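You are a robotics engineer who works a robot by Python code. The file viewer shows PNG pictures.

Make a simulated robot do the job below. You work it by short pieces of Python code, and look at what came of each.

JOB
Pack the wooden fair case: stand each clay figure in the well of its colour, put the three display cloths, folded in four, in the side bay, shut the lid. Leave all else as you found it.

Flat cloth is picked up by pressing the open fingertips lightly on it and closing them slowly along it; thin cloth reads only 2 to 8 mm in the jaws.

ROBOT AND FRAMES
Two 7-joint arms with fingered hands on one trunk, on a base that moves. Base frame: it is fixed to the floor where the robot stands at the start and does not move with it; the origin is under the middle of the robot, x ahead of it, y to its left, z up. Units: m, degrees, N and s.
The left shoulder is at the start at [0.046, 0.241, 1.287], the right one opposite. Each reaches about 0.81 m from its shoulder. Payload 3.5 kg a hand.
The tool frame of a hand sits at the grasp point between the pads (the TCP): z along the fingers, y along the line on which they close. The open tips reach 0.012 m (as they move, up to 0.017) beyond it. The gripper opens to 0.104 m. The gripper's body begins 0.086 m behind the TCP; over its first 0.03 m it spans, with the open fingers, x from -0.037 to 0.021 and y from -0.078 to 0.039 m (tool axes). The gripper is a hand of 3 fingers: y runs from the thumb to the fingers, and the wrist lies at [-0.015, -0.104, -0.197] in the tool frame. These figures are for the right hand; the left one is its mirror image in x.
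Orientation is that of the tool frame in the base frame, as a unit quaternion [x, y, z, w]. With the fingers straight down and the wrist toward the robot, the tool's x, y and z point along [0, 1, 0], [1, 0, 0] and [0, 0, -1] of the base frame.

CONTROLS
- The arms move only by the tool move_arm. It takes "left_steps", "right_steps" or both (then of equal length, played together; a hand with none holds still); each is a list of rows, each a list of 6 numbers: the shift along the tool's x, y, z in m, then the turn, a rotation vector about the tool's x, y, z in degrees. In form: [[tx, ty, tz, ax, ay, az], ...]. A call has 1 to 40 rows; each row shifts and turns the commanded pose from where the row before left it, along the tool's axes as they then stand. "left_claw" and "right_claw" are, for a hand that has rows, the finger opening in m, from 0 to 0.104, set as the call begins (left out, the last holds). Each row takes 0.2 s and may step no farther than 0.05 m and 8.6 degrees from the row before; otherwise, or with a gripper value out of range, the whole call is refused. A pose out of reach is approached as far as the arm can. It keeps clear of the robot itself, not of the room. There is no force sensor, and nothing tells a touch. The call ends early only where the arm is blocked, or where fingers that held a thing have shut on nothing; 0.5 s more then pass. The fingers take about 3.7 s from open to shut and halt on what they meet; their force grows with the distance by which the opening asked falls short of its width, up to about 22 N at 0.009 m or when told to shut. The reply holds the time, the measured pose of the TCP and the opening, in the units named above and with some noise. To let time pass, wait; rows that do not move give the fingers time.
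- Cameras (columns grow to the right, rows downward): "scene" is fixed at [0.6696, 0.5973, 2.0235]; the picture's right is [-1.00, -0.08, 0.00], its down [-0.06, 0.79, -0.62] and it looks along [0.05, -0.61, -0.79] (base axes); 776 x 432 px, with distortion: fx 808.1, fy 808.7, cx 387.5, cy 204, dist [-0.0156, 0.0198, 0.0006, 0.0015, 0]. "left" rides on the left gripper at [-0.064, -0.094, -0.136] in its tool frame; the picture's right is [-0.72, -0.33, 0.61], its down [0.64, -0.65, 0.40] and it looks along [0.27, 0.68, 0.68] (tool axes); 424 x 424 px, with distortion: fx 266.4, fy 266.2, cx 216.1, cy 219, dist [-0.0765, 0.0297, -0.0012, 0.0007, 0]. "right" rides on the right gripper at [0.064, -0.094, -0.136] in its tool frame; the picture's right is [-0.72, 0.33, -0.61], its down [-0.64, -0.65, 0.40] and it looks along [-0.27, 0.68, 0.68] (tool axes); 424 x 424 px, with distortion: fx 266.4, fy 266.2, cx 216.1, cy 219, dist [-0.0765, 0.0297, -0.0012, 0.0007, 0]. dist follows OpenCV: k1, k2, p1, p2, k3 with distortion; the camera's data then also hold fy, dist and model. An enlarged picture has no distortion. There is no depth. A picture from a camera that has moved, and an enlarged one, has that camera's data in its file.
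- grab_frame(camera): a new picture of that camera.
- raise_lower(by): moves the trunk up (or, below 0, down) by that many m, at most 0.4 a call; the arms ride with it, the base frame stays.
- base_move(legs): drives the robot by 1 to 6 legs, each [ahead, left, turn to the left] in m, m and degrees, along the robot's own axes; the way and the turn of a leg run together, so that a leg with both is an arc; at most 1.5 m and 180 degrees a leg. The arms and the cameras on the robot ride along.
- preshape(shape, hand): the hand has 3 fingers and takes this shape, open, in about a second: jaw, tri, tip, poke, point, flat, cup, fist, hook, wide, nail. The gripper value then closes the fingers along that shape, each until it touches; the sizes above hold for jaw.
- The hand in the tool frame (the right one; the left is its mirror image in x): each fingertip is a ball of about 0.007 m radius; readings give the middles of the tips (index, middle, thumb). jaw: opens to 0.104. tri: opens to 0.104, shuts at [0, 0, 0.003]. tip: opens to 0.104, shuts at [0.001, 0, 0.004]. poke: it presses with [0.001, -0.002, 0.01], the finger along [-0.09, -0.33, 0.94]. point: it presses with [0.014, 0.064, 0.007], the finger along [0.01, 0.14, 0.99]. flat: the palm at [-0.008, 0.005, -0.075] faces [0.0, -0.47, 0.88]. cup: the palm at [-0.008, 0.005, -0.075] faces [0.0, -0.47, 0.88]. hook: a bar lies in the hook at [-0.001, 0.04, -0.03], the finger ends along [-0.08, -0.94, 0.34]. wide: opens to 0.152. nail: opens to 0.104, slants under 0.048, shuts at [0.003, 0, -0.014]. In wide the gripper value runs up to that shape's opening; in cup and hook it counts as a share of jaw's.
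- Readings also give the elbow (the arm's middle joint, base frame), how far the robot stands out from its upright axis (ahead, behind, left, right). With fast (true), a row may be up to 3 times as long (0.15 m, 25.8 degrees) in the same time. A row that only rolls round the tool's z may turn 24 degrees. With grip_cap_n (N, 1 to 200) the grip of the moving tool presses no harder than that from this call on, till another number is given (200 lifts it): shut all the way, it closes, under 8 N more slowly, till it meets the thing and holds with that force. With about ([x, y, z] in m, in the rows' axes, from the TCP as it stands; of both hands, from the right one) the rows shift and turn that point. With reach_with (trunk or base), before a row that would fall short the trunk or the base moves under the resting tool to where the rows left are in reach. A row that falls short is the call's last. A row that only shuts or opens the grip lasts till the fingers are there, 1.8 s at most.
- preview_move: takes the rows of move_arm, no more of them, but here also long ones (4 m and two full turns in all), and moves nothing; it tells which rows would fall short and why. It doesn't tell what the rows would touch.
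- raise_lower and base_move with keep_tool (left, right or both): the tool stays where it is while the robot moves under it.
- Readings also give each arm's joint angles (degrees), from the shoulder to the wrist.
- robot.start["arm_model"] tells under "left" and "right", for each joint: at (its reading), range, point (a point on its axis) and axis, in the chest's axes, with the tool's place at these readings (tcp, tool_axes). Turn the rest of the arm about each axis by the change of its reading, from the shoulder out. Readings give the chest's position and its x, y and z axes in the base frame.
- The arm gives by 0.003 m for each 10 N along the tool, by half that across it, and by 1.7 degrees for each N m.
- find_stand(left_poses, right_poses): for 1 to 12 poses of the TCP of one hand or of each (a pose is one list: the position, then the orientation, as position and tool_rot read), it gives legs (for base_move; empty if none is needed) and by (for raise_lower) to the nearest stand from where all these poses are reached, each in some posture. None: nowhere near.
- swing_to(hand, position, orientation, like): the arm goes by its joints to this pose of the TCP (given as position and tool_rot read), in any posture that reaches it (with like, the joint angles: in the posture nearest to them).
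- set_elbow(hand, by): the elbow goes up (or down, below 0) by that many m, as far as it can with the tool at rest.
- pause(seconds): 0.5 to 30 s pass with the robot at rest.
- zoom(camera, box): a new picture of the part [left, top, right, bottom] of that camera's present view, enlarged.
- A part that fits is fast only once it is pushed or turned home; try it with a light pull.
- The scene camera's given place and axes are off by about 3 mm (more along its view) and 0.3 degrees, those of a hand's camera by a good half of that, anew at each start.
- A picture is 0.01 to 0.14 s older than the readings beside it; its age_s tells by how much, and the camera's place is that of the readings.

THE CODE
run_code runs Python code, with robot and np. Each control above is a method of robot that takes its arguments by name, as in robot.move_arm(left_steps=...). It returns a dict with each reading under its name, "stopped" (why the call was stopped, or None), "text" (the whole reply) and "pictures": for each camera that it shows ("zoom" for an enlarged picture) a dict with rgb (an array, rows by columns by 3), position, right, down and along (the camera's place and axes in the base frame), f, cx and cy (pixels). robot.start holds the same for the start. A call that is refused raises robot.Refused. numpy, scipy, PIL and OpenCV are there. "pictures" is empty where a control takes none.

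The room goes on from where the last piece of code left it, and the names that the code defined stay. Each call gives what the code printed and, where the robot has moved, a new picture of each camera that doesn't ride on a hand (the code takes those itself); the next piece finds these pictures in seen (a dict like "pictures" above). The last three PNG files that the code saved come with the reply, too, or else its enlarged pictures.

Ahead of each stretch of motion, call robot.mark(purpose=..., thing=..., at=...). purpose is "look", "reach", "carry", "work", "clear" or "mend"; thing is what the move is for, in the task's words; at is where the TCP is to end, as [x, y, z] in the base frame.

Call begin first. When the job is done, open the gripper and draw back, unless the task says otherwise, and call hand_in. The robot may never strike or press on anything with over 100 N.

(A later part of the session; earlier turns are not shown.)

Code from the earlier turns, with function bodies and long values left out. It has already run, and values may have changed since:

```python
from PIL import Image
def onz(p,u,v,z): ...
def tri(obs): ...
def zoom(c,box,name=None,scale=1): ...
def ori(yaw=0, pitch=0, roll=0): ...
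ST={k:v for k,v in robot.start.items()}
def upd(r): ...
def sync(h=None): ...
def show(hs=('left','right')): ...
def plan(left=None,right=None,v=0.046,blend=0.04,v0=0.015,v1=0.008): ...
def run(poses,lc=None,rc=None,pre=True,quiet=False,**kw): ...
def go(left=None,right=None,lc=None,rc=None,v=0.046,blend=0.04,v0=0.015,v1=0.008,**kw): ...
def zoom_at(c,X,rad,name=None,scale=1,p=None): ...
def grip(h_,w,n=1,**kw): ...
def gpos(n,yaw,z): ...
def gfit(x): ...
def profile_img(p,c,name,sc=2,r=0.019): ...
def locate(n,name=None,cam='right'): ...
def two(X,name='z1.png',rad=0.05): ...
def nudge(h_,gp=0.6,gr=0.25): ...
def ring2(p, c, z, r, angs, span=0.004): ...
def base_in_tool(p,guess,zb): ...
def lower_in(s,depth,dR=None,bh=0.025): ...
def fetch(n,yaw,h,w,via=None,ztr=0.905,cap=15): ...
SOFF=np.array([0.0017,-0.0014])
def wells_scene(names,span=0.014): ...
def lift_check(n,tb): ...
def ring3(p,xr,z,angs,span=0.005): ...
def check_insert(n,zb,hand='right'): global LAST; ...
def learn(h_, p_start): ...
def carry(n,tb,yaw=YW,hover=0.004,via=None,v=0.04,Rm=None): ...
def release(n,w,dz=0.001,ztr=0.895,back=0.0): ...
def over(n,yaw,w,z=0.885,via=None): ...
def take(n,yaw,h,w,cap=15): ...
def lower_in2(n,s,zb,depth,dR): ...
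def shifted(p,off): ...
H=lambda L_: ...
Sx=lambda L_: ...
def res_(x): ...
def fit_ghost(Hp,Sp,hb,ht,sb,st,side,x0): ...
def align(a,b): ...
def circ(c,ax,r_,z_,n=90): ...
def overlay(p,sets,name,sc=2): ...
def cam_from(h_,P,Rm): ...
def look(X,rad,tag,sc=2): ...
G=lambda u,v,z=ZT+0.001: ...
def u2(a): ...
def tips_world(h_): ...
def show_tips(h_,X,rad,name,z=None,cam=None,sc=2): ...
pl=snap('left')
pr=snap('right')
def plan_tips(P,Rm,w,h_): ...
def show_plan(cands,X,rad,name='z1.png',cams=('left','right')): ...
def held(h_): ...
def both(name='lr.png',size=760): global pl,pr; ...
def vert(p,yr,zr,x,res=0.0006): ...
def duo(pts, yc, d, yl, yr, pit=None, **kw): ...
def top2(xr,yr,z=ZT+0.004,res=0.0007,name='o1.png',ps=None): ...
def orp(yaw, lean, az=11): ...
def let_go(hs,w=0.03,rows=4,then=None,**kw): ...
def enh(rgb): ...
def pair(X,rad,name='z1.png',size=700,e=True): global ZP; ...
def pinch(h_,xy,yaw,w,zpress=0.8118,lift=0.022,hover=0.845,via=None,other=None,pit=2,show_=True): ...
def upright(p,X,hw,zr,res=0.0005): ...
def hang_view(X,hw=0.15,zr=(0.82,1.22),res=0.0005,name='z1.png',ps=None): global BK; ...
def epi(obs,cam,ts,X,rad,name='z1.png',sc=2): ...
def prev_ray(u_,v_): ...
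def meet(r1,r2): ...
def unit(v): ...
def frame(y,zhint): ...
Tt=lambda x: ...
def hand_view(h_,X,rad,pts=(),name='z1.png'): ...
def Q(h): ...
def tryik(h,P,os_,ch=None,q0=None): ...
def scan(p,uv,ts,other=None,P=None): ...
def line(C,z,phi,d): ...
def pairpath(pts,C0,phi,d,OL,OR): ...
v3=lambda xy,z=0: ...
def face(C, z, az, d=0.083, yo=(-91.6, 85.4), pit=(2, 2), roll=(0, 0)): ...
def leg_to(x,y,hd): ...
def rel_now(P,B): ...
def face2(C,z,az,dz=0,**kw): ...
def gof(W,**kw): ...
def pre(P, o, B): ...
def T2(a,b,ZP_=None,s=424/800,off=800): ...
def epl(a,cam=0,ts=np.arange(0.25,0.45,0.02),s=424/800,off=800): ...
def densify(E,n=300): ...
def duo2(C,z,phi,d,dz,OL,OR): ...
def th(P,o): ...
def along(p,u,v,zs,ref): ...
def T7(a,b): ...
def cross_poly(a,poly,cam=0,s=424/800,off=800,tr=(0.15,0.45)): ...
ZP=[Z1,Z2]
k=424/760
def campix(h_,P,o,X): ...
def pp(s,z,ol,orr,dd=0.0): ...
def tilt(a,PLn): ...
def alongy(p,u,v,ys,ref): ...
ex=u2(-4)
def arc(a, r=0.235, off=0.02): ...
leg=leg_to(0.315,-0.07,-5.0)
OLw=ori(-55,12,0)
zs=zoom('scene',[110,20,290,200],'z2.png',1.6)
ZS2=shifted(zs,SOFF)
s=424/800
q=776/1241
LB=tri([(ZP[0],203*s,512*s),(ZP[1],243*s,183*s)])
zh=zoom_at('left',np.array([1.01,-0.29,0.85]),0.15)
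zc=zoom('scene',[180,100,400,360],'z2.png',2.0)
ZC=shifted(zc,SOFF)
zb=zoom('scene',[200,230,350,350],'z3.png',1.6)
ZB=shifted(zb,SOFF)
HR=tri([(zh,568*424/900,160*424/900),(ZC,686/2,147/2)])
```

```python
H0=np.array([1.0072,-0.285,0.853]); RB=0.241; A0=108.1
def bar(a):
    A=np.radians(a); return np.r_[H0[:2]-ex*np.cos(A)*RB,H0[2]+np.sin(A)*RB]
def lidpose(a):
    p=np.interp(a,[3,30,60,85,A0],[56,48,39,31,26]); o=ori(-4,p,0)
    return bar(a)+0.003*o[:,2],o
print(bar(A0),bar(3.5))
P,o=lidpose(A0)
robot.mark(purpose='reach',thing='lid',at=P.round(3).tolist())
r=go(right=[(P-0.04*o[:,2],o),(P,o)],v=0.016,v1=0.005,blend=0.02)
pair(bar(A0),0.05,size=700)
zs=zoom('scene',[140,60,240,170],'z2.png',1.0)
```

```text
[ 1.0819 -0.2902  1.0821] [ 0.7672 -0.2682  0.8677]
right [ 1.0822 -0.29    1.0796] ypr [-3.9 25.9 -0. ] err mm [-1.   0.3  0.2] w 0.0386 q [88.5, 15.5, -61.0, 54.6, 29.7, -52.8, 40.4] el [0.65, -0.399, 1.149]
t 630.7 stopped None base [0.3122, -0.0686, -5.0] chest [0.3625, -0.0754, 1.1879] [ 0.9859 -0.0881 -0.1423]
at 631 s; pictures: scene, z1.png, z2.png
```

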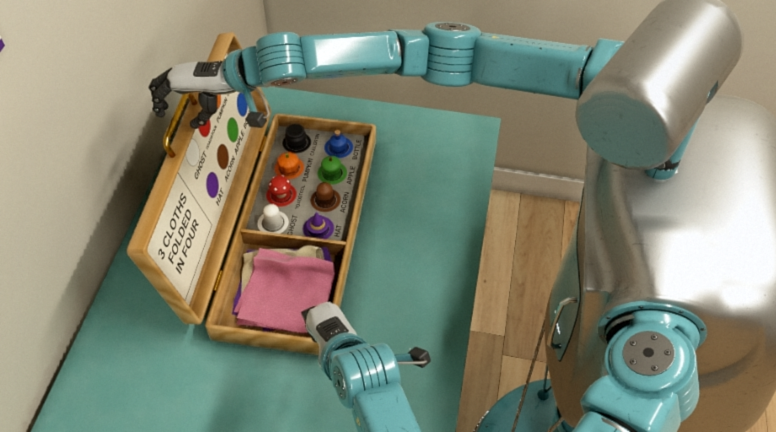

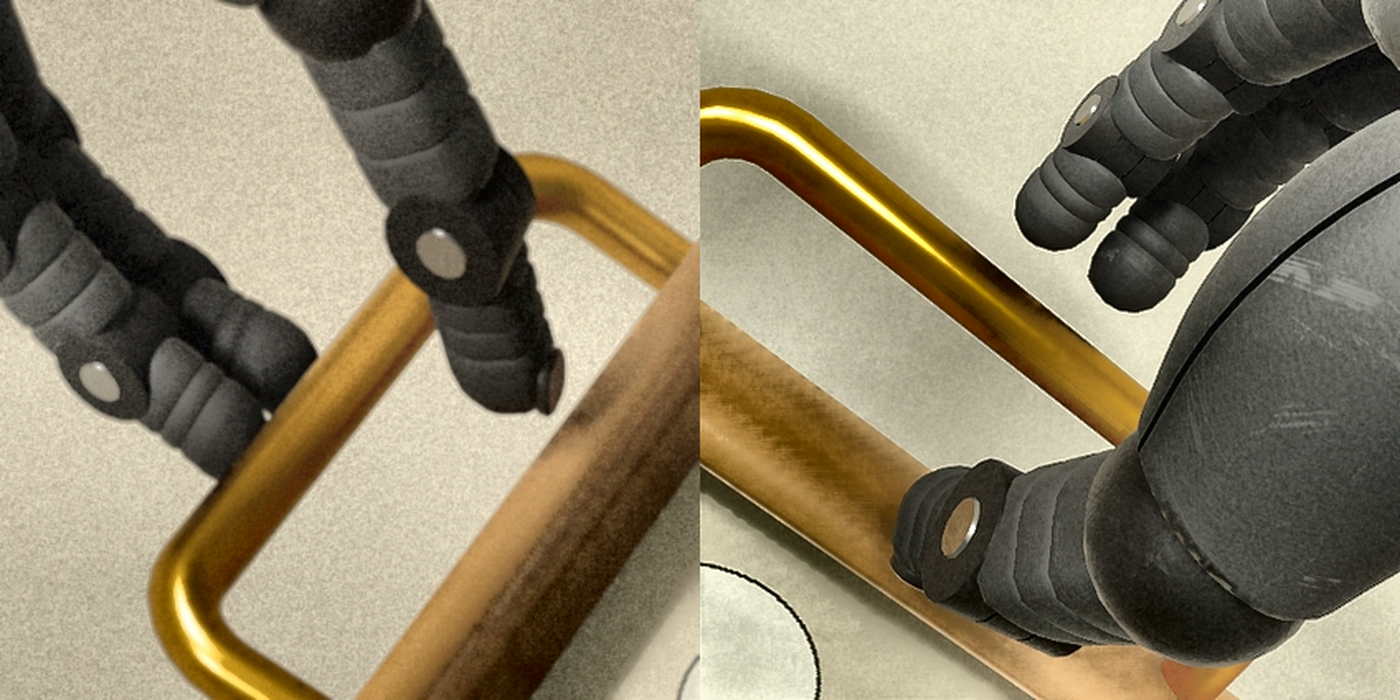

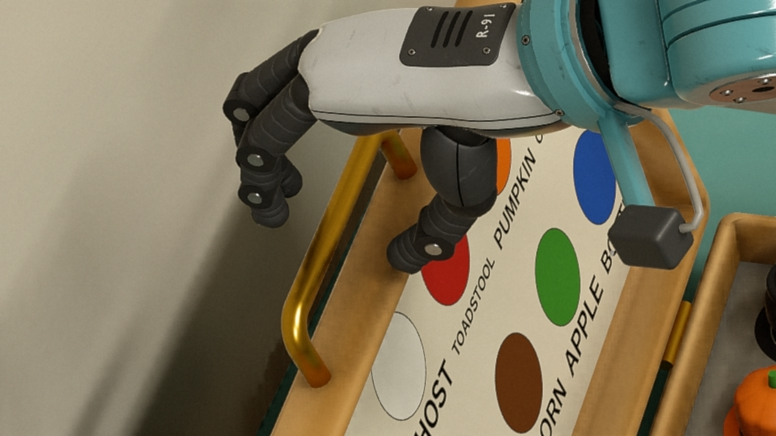

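```python
z0=zoom('scene',[180,100,400,360],'a.png',1.0)
grip('right',0.0,grip_cap_n=10,quiet=True)
if ST['right_gripper_width']>0.016: grip('right',0.0,quiet=True)
print(ST['right_gripper_width'],held('right'),ST['right_fingertips']); show(('right',))
robot.mark(purpose='work',thing='lid',at=bar(3.5).round(3).tolist())
r=go(right=[lidpose(a) for a in (104,100,97)],v=0.008,v0=0.004,v1=0.005,blend=0.005)
print(ST['right_gripper_width'],held('right'))
z1=zoom('scene',[180,100,400,360],'z1.png',1.0)
Image.fromarray(((z0['rgb'].astype(int)+z1['rgb'])//2).astype('uint8')).resize((1552,872)).save('z2.png')
pair(bar(97),0.05,size=600,name='z3.png')
```

```text
0.0065 19.5 [[0.0056, 0.0103, 0.0038], [-0.0108, 0.0098, 0.0048], [0.0002, -0.0094, 0.003]]
right [ 1.0827 -0.2902  1.0795] ypr [-3.9 26.   0.1] err mm [-0.5  0.1  0.1] w 0.0065 q [88.5, 15.4, -61.0, 54.5, 29.7, -52.6, 40.3] el [0.65, -0.399, 1.149]
t 632.7 stopped None base [0.3122, -0.0686, -5.0] chest [0.3626, -0.0753, 1.1879] [ 0.9859 -0.0881 -0.1424]
right [ 1.038  -0.287   1.0896] ypr [-4.  28.3  0. ] err mm [0.1 0.1 0. ] w 0.0055 q [85.8, 24.5, -62.5, 76.1, 25.8, -61.4, 49.9] el [0.632, -0.443, 1.135]
t 635.0 stopped None base [0.3122, -0.0686, -5.0] chest [0.3631, -0.0756, 1.1864] [ 0.9857 -0.0882 -0.1437]
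0.0055 19.3
at 635 s; pictures: scene, z1.png, z2.png, z3.png
```

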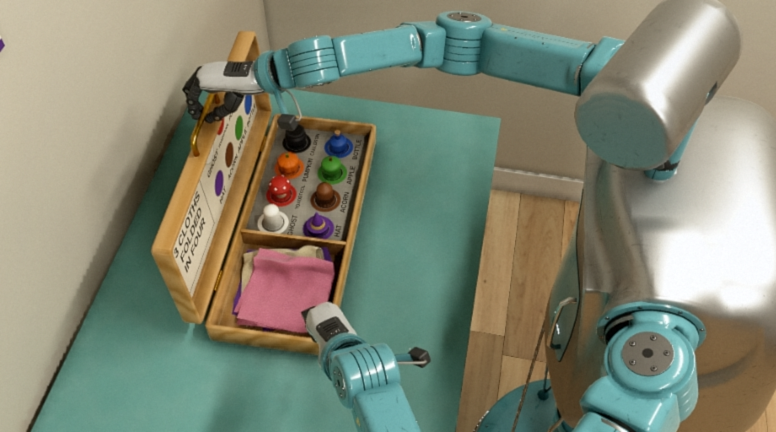

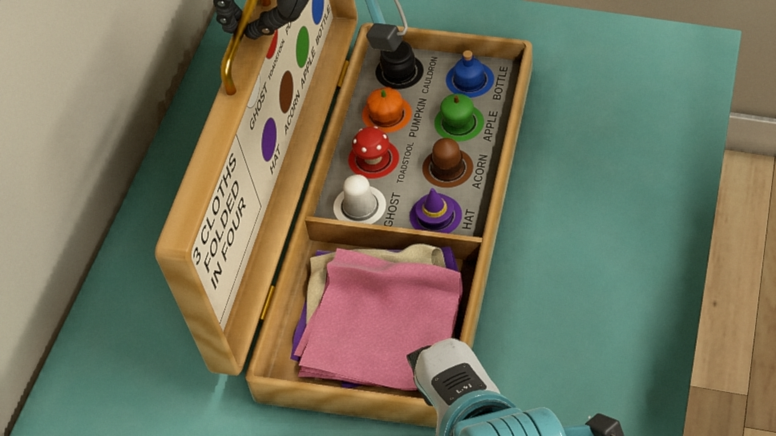

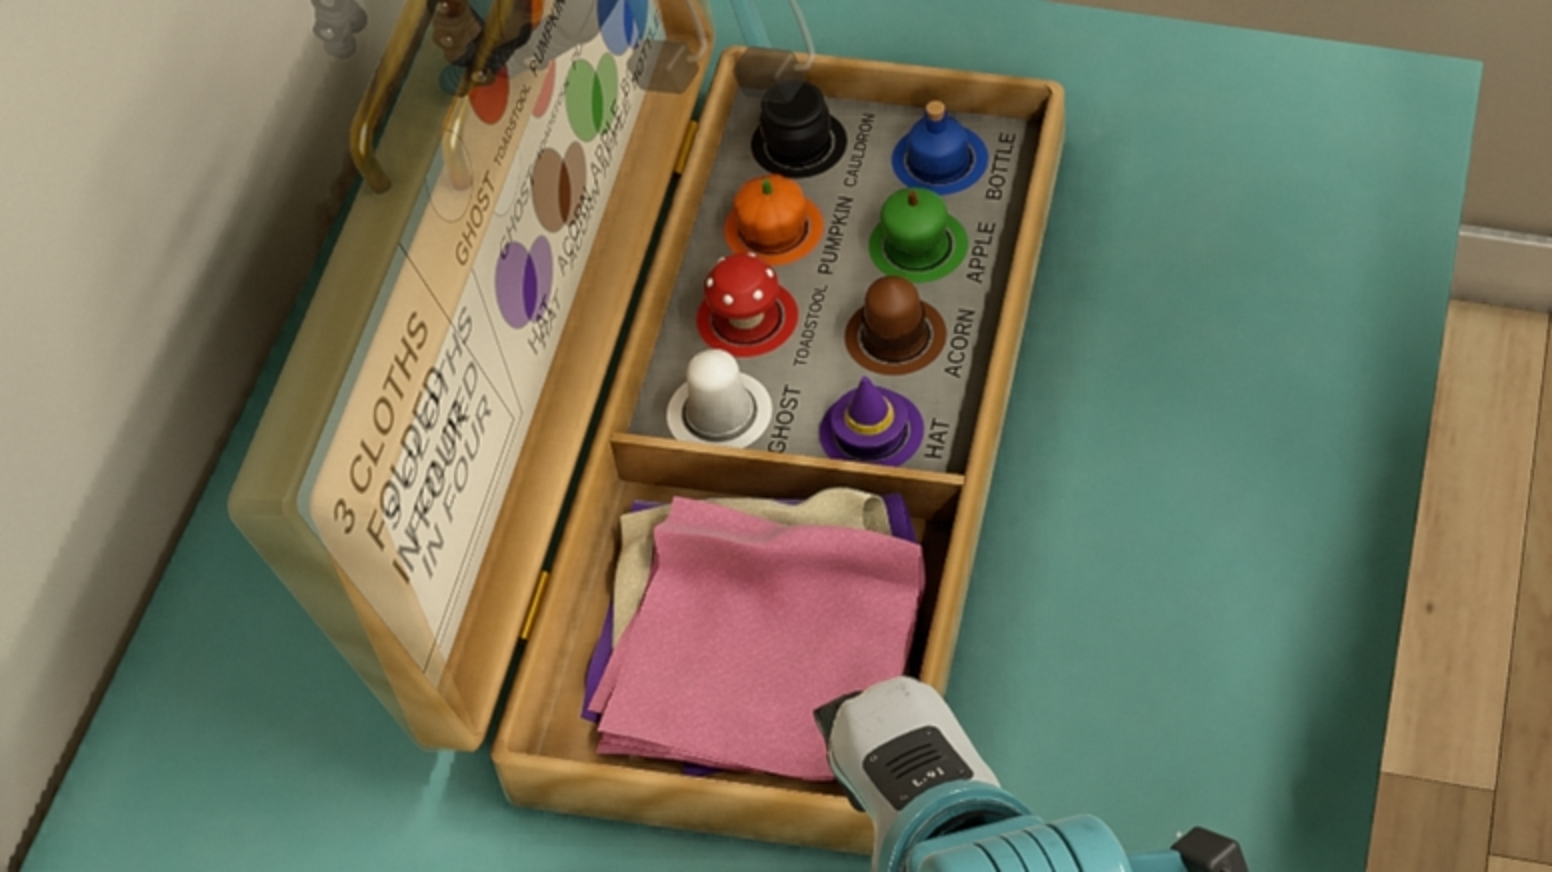

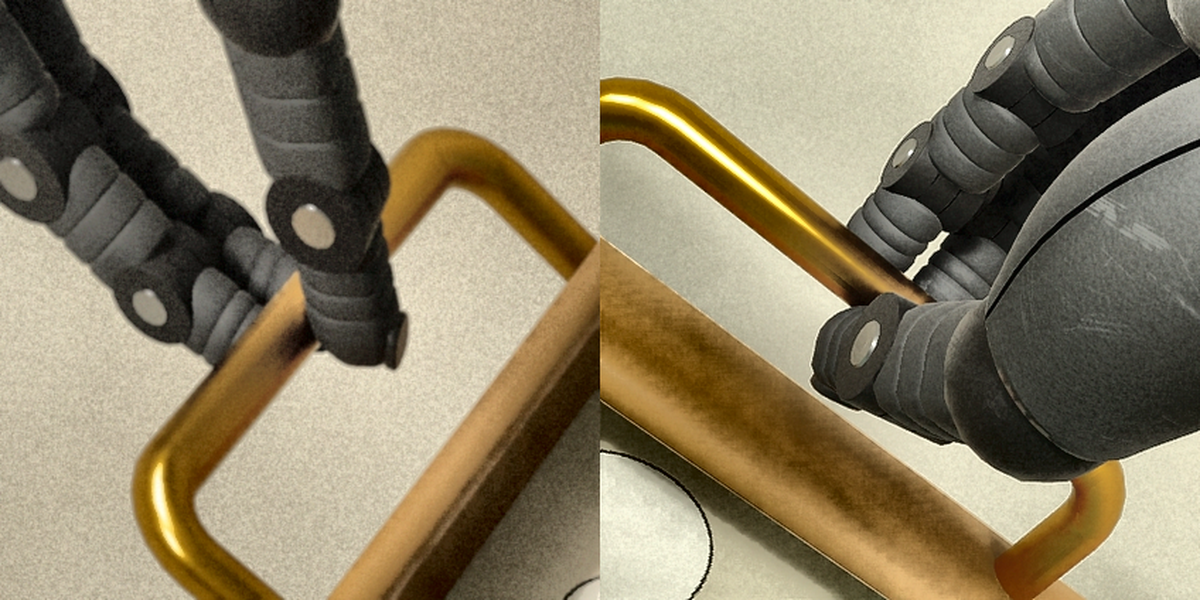

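```python
aa=list(np.arange(93,19,-4.0))
ps=plan(right=[lidpose(a) for a in aa],v=0.016,v0=0.006,v1=0.006,blend=0.004)
n=len(ps['right'])
pl_=plan(left=[(np.r_[0.76,0.11,0.975],ori(-55,14,0))],v=0.016,v0=0.006,v1=0.006)['left']
ps['left']=(pl_+[pl_[-1]]*n)[:n]
r=run(ps)
print(ST['right_gripper_width'],held('right'))
z1=zoom('scene',[180,100,400,360],'z1.png',1.0)
Image.fromarray(((z0['rgb'].astype(int)+z1['rgb'])//2).astype('uint8')).resize((1552,872)).save('z2.png')
both()
```

```text
right [ 0.7836 -0.2693  0.9389] ypr [-4.1 50.6  0.1] err mm [-1.5  0.2  1.4] w 0.0061 q [43.2, 48.0, -79.4, 131.8, -45.1, -79.3, 89.8] el [0.474, -0.533, 1.005]
left [0.7601 0.1105 0.9752] ypr [-55.1  13.8  -0. ] err mm [0.1 0.5 0.2] w 0.0312 q [77.0, 81.2, -76.7, 130.1, 84.2, -35.4, -2.0] el [0.501, 0.449, 1.164]
t 640.4 stopped None base [0.3122, -0.0686, -5.0] chest [0.3626, -0.0757, 1.1874] [ 0.9858 -0.0881 -0.1427]
0.0061 20.2
at 640 s; pictures: scene, z1.png, z2.png, lr.png
```

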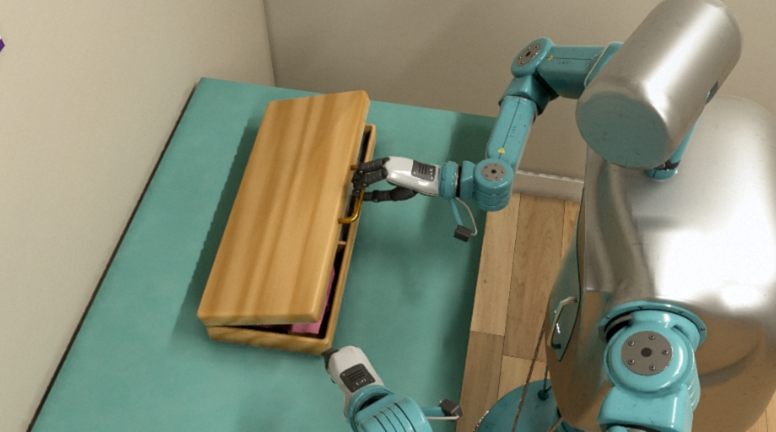

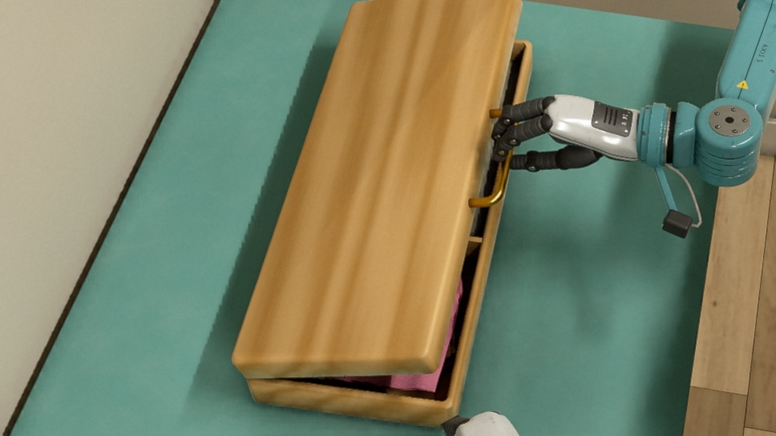

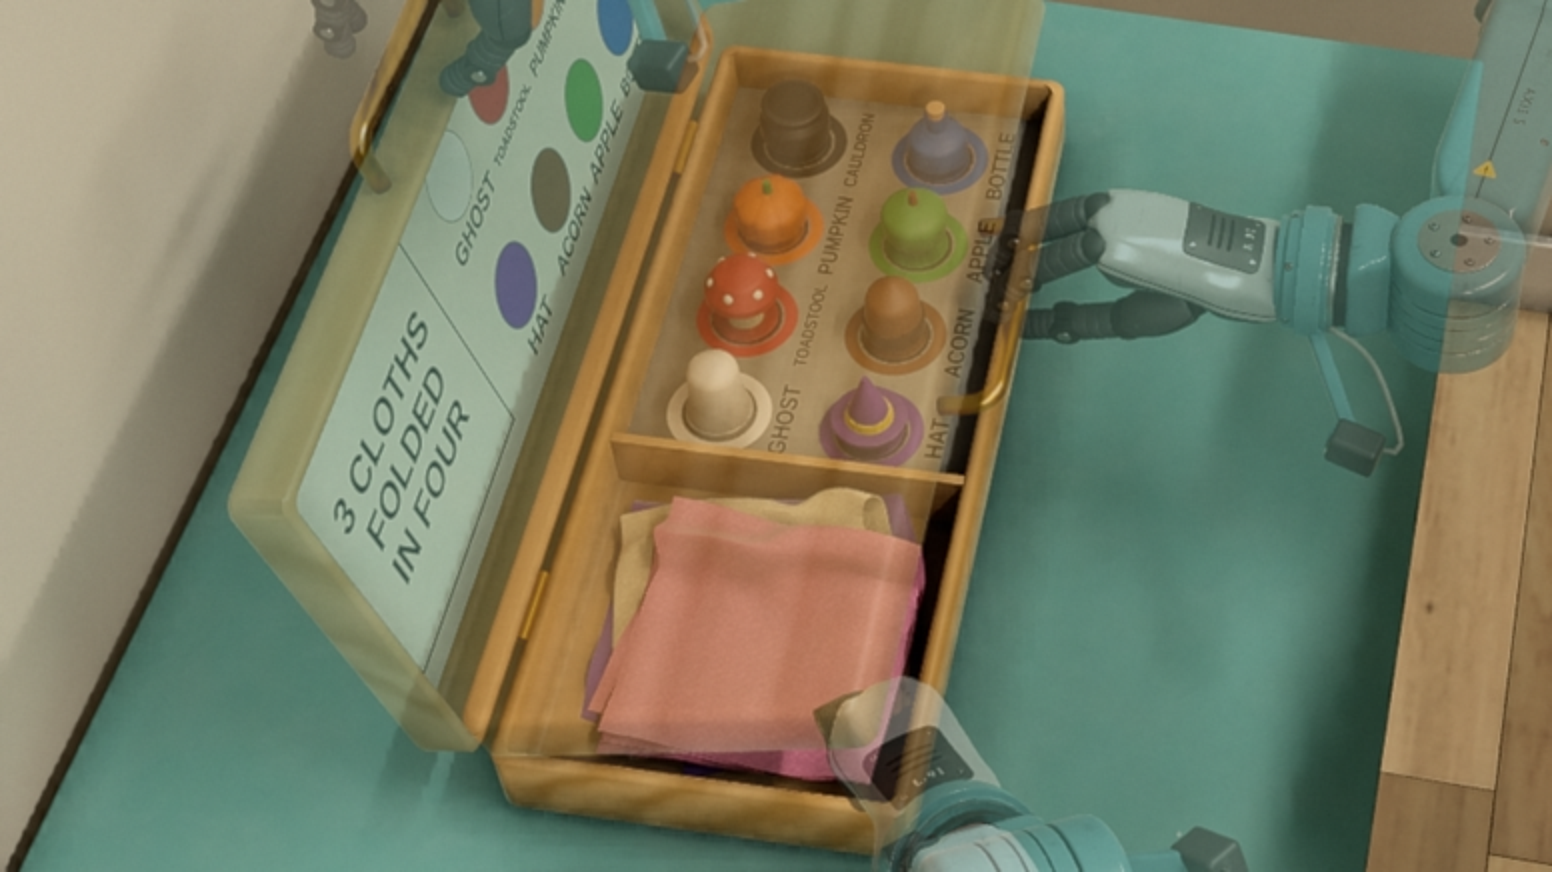

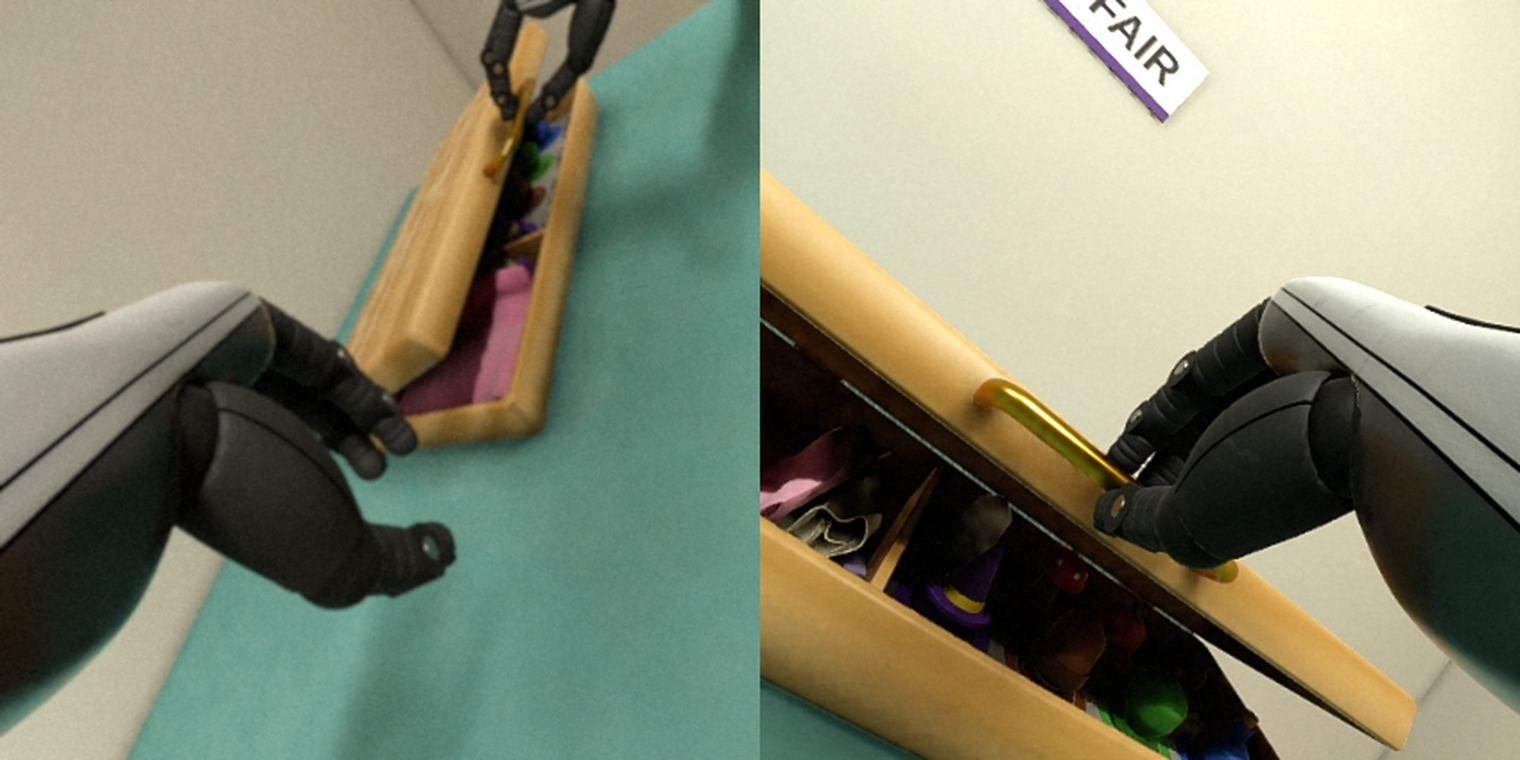

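```python
RB=0.2418
r=go(right=[lidpose(a) for a in (17,13,9,6,3.6)],v=0.01,v0=0.005,v1=0.003,blend=0.003)
print(ST['right_gripper_width'],held('right'))
both()
pair(np.array([0.81,-0.15,0.85]),0.13,size=800)
```

```text
right [ 0.7678 -0.2683  0.8677] ypr [-4.  55.7  0.1] err mm [-1.1  0.   1.2] w 0.0058 q [36.6, 44.9, -86.1, 118.0, -63.6, -78.5, 104.1] el [0.456, -0.519, 0.9789]
t 642.6 stopped None base [0.3122, -0.0686, -5.0] chest [0.3627, -0.0756, 1.1871] [ 0.9858 -0.0881 -0.1429]
0.0058 19.9
at 643 s; pictures: scene, lr.png, z1.png
```

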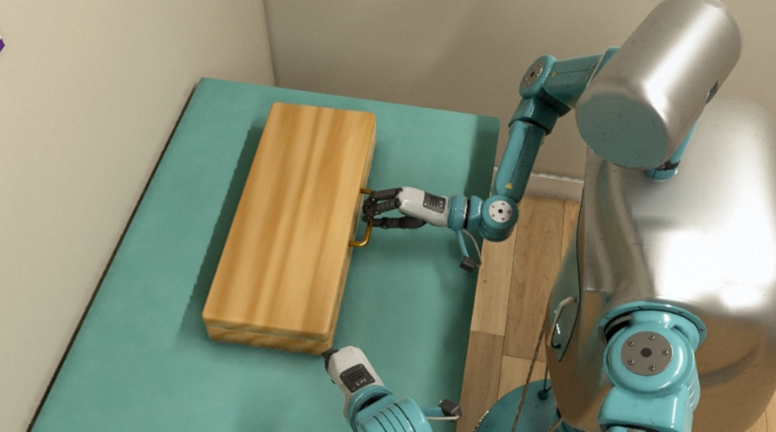

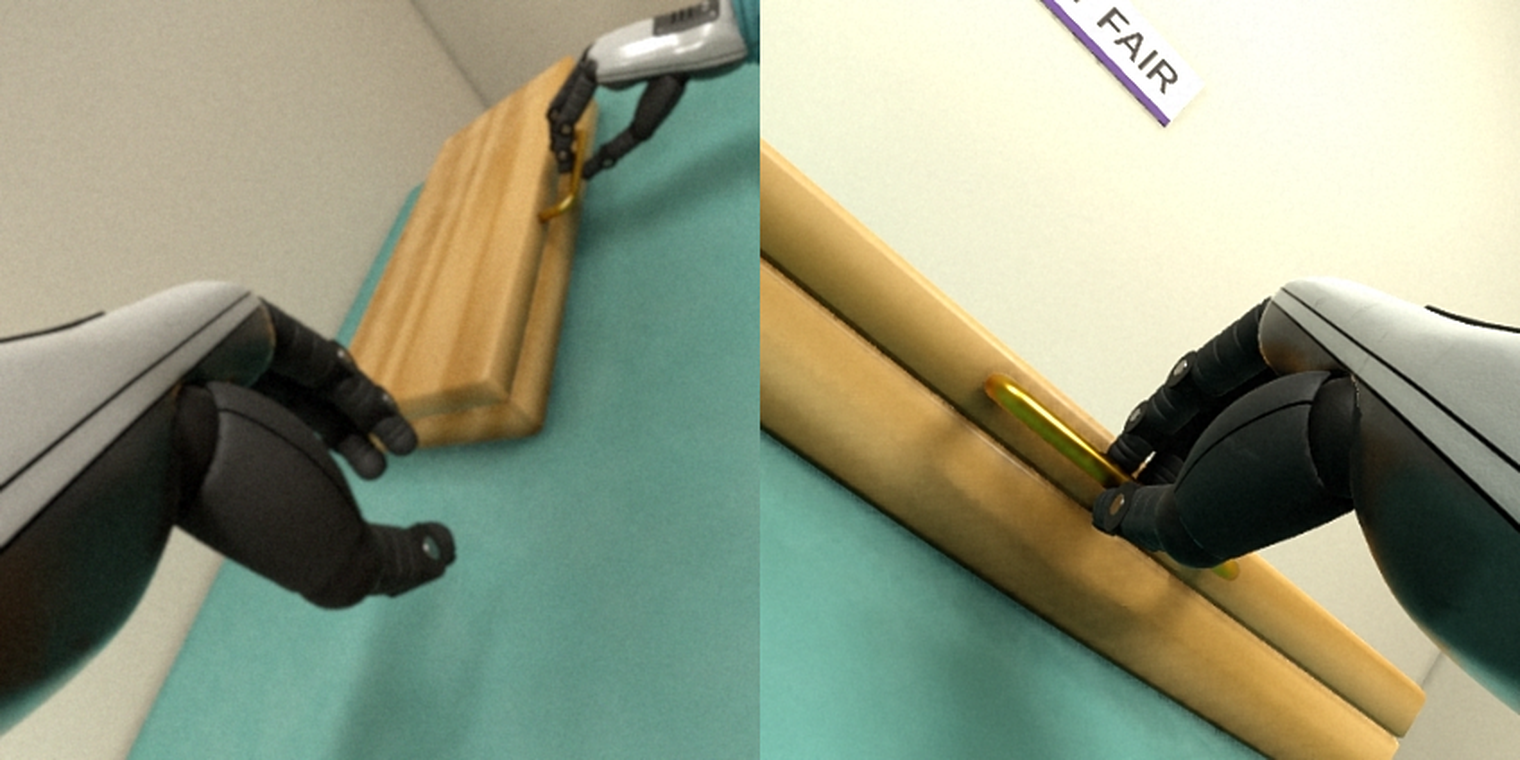

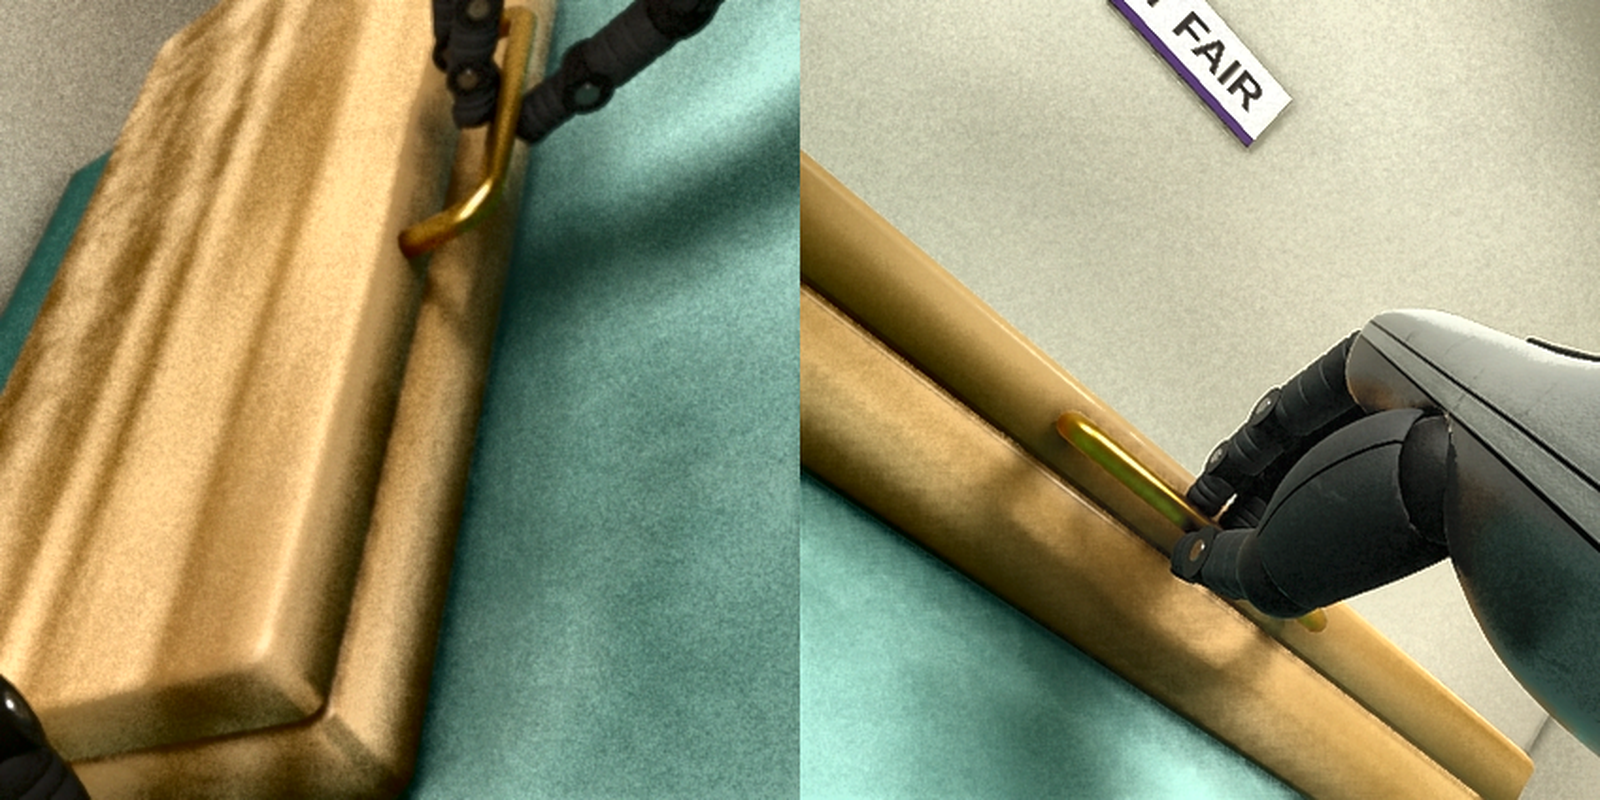

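```python
r=go(right=[lidpose(2.8)],v=0.002,v0=0.002,v1=0.002)
print(ST['right_gripper_width'],held('right'),ST['right_fingertips'])
z=zoom('right',[340,370,424,424],'z2.png',1.5)
z=zoom('right',[0,120,90,210],'z1.png',1.5)
```

```text
right [ 0.7681 -0.2684  0.8655] ypr [-3.8 56.   0.1] err mm [-0.7 -0.1  2.4] w 0.0068 q [36.4, 44.7, -86.2, 117.3, -64.1, -78.4, 104.5] el [0.456, -0.518, 0.978]
t 643.5 stopped None base [0.3122, -0.0686, -5.0] chest [0.3626, -0.0757, 1.1871] [ 0.9858 -0.0881 -0.1428]
0.0068 19.7 [[0.0064, 0.011, 0.0041], [-0.011, 0.0109, 0.0046], [0.0001, -0.0087, 0.0034]]
at 643 s; pictures: scene, z2.png, z1.png
```

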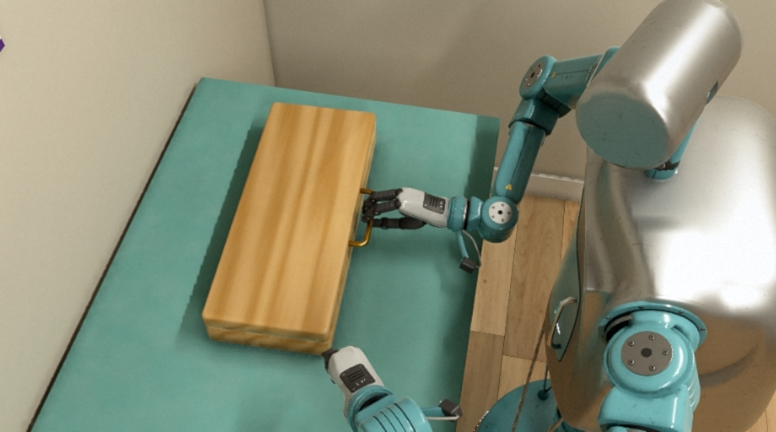

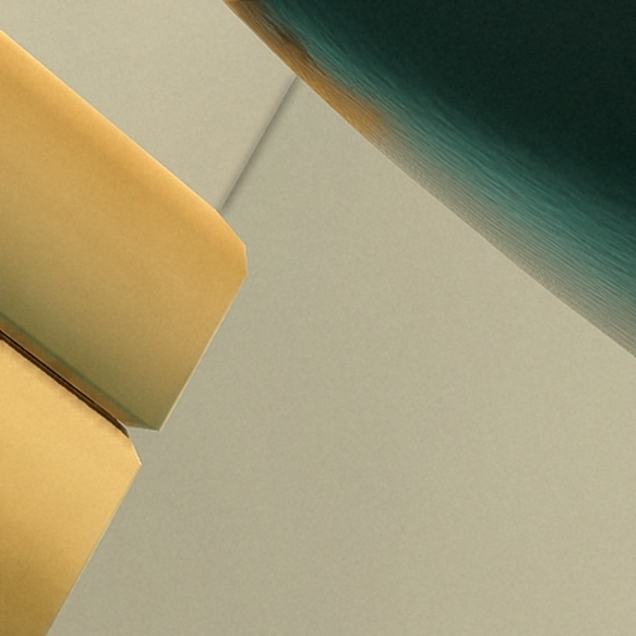

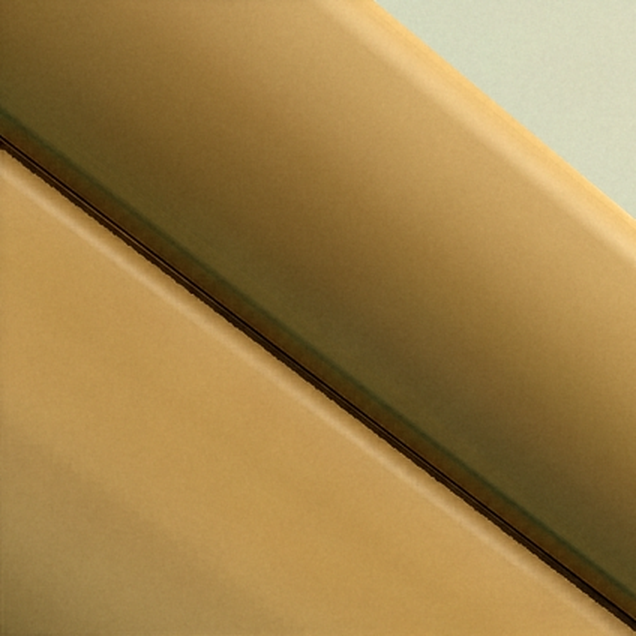

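```python
P,o=lidpose(3.4)
robot.mark(purpose='clear',thing='lid',at=[0.70,-0.29,0.97])
r=let_go(['right'],w=0.03,rows=5,then=dict(right=[(P-0.035*o[:,2],o),(np.r_[0.715,-0.285,0.965],ori(0,32,0))],v=0.025,blend=0.02),grip_cap_n=22)
robot.pause(seconds=1.5)
both()
z1=zoom('scene',[170,80,410,370],'z1.png',1.6)
z=zoom_at('right',np.array([0.80,-0.20,0.85]),0.10); Image.fromarray(z['rgb']).resize((800,800),Image.LANCZOS).save('z2.png')
```

```text
PREVIEW: right hand would fall short: row 12, 13, 14 (row 12: joint 4 at its end (1 is at the shoulder); short by 0.016 m and 4.0 degrees; the last pose is in reach with the trunk moved by 0.05 m; with reach_with the robot looks for a place from which the rows are in reach)
right fingertips at the last pose, as now bent (base frame): [[0.726, -0.279, 0.969], [0.726, -0.296, 0.968], [0.708, -0.285, 0.959]]
Traceback (most recent call last):
  File "code271", line 3, in <module>
    r=let_go(['right'],w=0.03,rows=5,then=dict(right=[(P-0.035*o[:,2],o),(np.r_[0.715,-0.285,0.965],ori(0,32,0))],v=0.025,blend=0.02),grip_cap_n=22)
  File "code85", line 8, in let_go
    return run(ps,lc=w if 'left' in hs else None,rc=w if 'right' in hs else None,**kw)
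  File "code10", line 59, in run
    if not preview_ok(t): print('PREVIEW:',t['text']); raise RuntimeError('preview')
                                                       ^^^^^^^^^^^^^^^^^^^^^^^^^^^^^
RuntimeError: preview
at 643 s; pictures: scene
```

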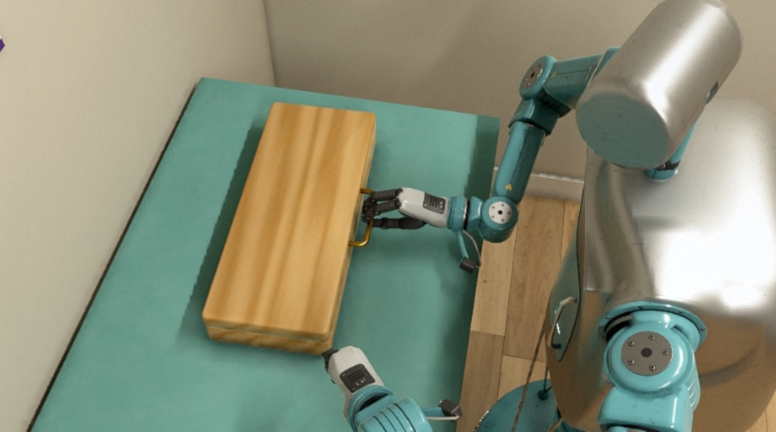

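```python
robot.mark(purpose='clear',thing='lid',at=[0.62,-0.26,0.90])
r=let_go(['right'],w=0.03,rows=5,then=dict(right=[(P-0.045*o[:,2],o)],v=0.02,blend=0.02),grip_cap_n=22)
r=upd(robot.base_move(legs=[[-0.11,0,0]])); sync(); show(('left','right'))
both()
z1=zoom('scene',[170,80,410,370],'z1.png',1.6)
z=zoom_at('right',np.array([0.80,-0.22,0.85]),0.14); Image.fromarray(z['rgb']).resize((800,800),Image.LANCZOS).save('z2.png')
```

```text
right [ 0.7316 -0.2648  0.8917] ypr [-4.1 55.8  0.1] err mm [-0.1  0.9  0.8] w 0.0299 q [33.3, 47.5, -86.6, 127.1, -66.0, -82.5, 98.8] el [0.44, -0.528, 0.981]
t 646.9 stopped None base [0.3122, -0.0686, -5.0] chest [0.3628, -0.0755, 1.1871] [ 0.9858 -0.0881 -0.143 ]
left [0.6548 0.1195 0.9749] ypr [-55.2  13.8  -0. ] err mm [0. 0. 0.] w 0.0312 q [77.0, 81.3, -76.7, 130.2, 84.2, -35.4, -2.0] el [0.396, 0.458, 1.164]
right [ 0.6261 -0.2568  0.8917] ypr [-4.1 55.8  0.1] err mm [0. 0. 0.] w 0.0299 q [33.3, 47.6, -86.6, 127.1, -66.0, -82.4, 98.9] el [0.333, -0.519, 0.982]
t 648.5 stopped None base [0.205, -0.0649, -5.2] chest [0.2576, -0.0661, 1.1871] [ 0.9856 -0.09   -0.1433]
at 648 s; pictures: scene, lr.png, z1.png, z2.png
```

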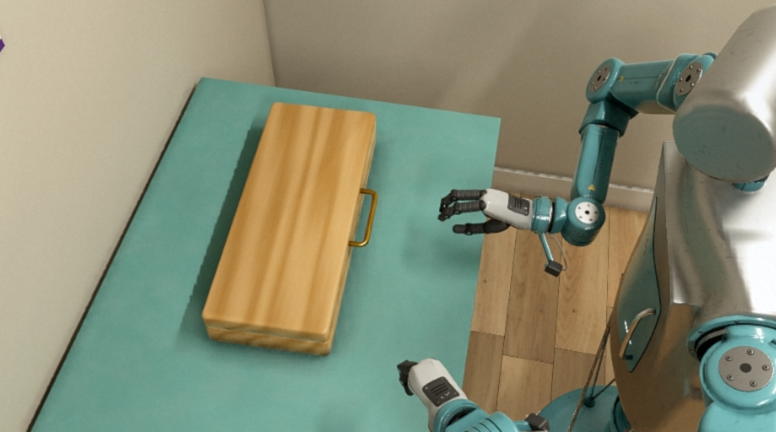

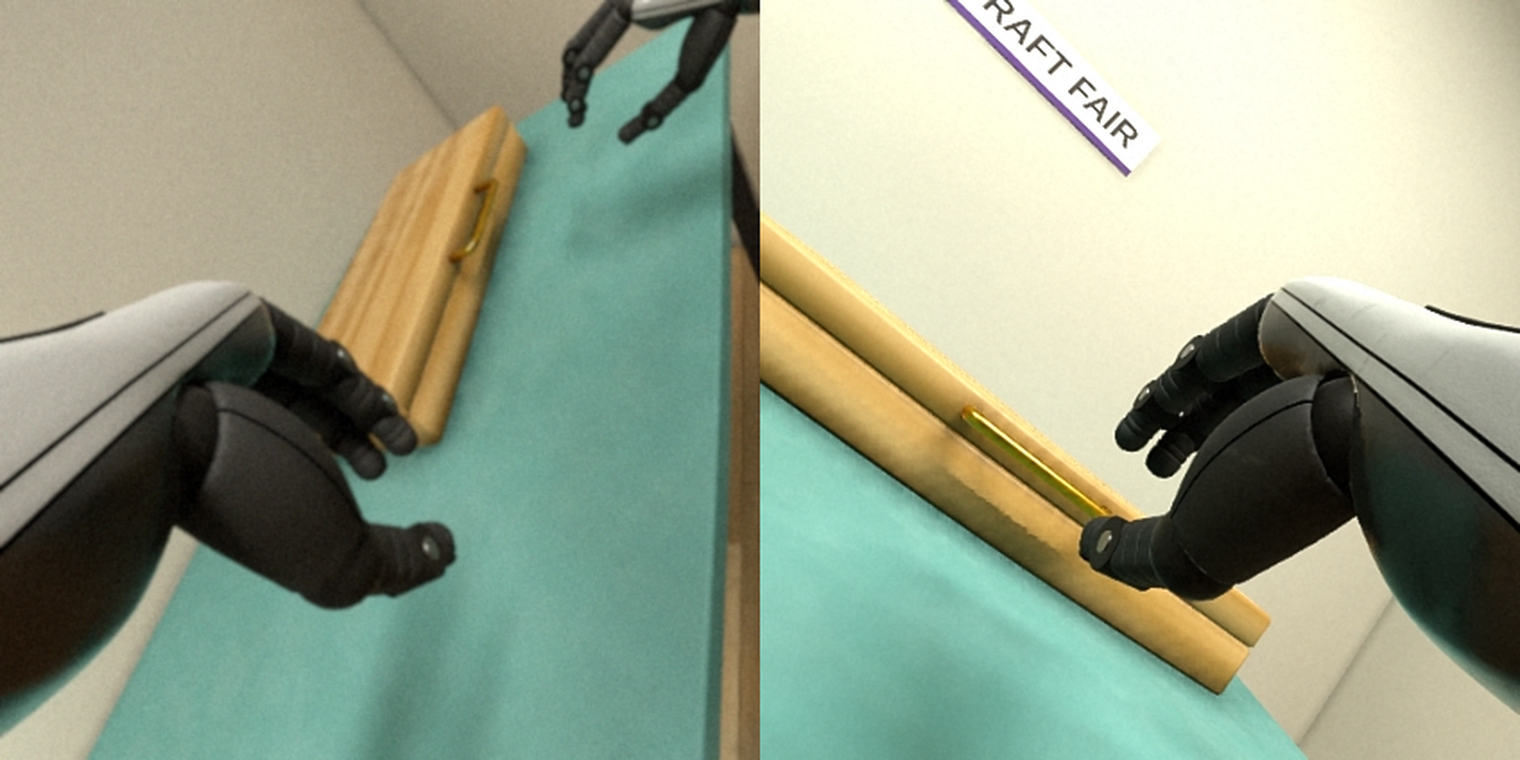

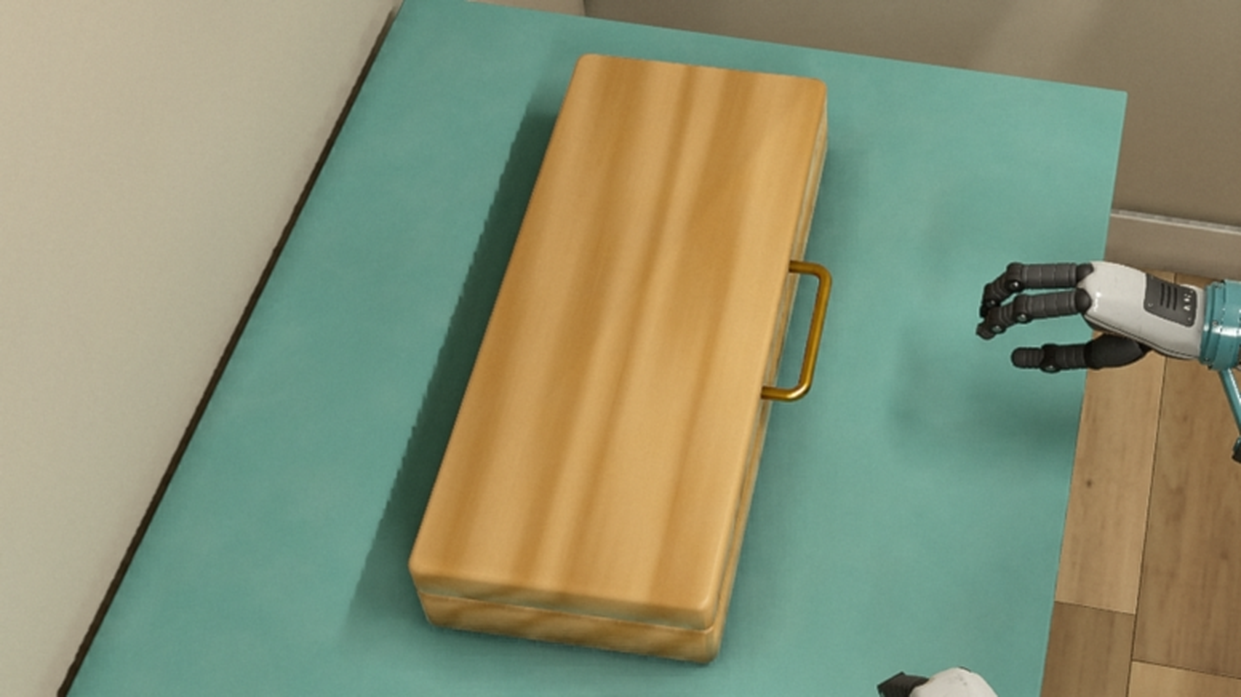

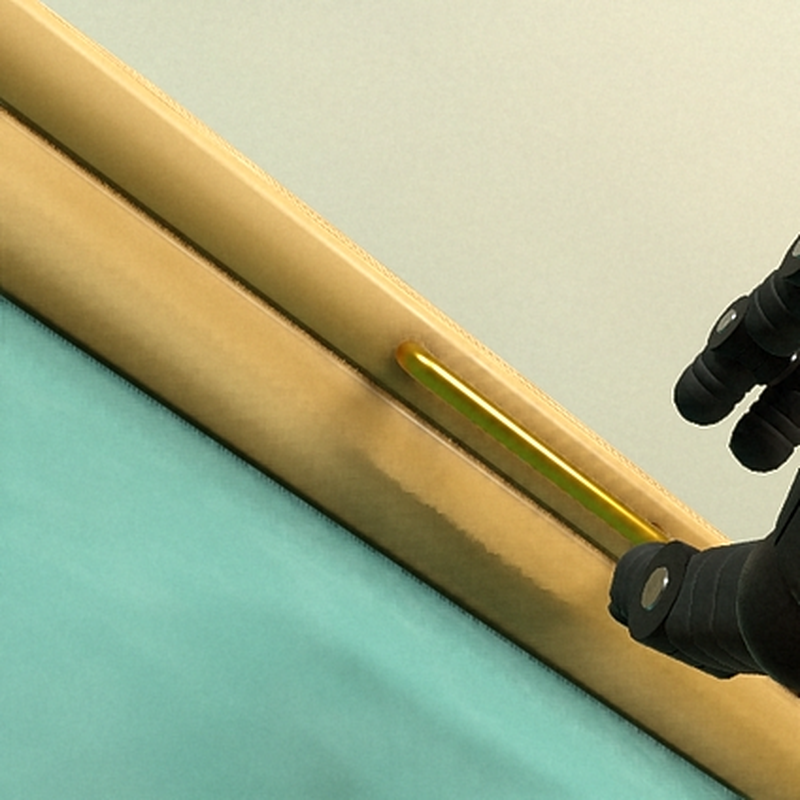

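Request:
hand_in()

```text
Handed in.
```

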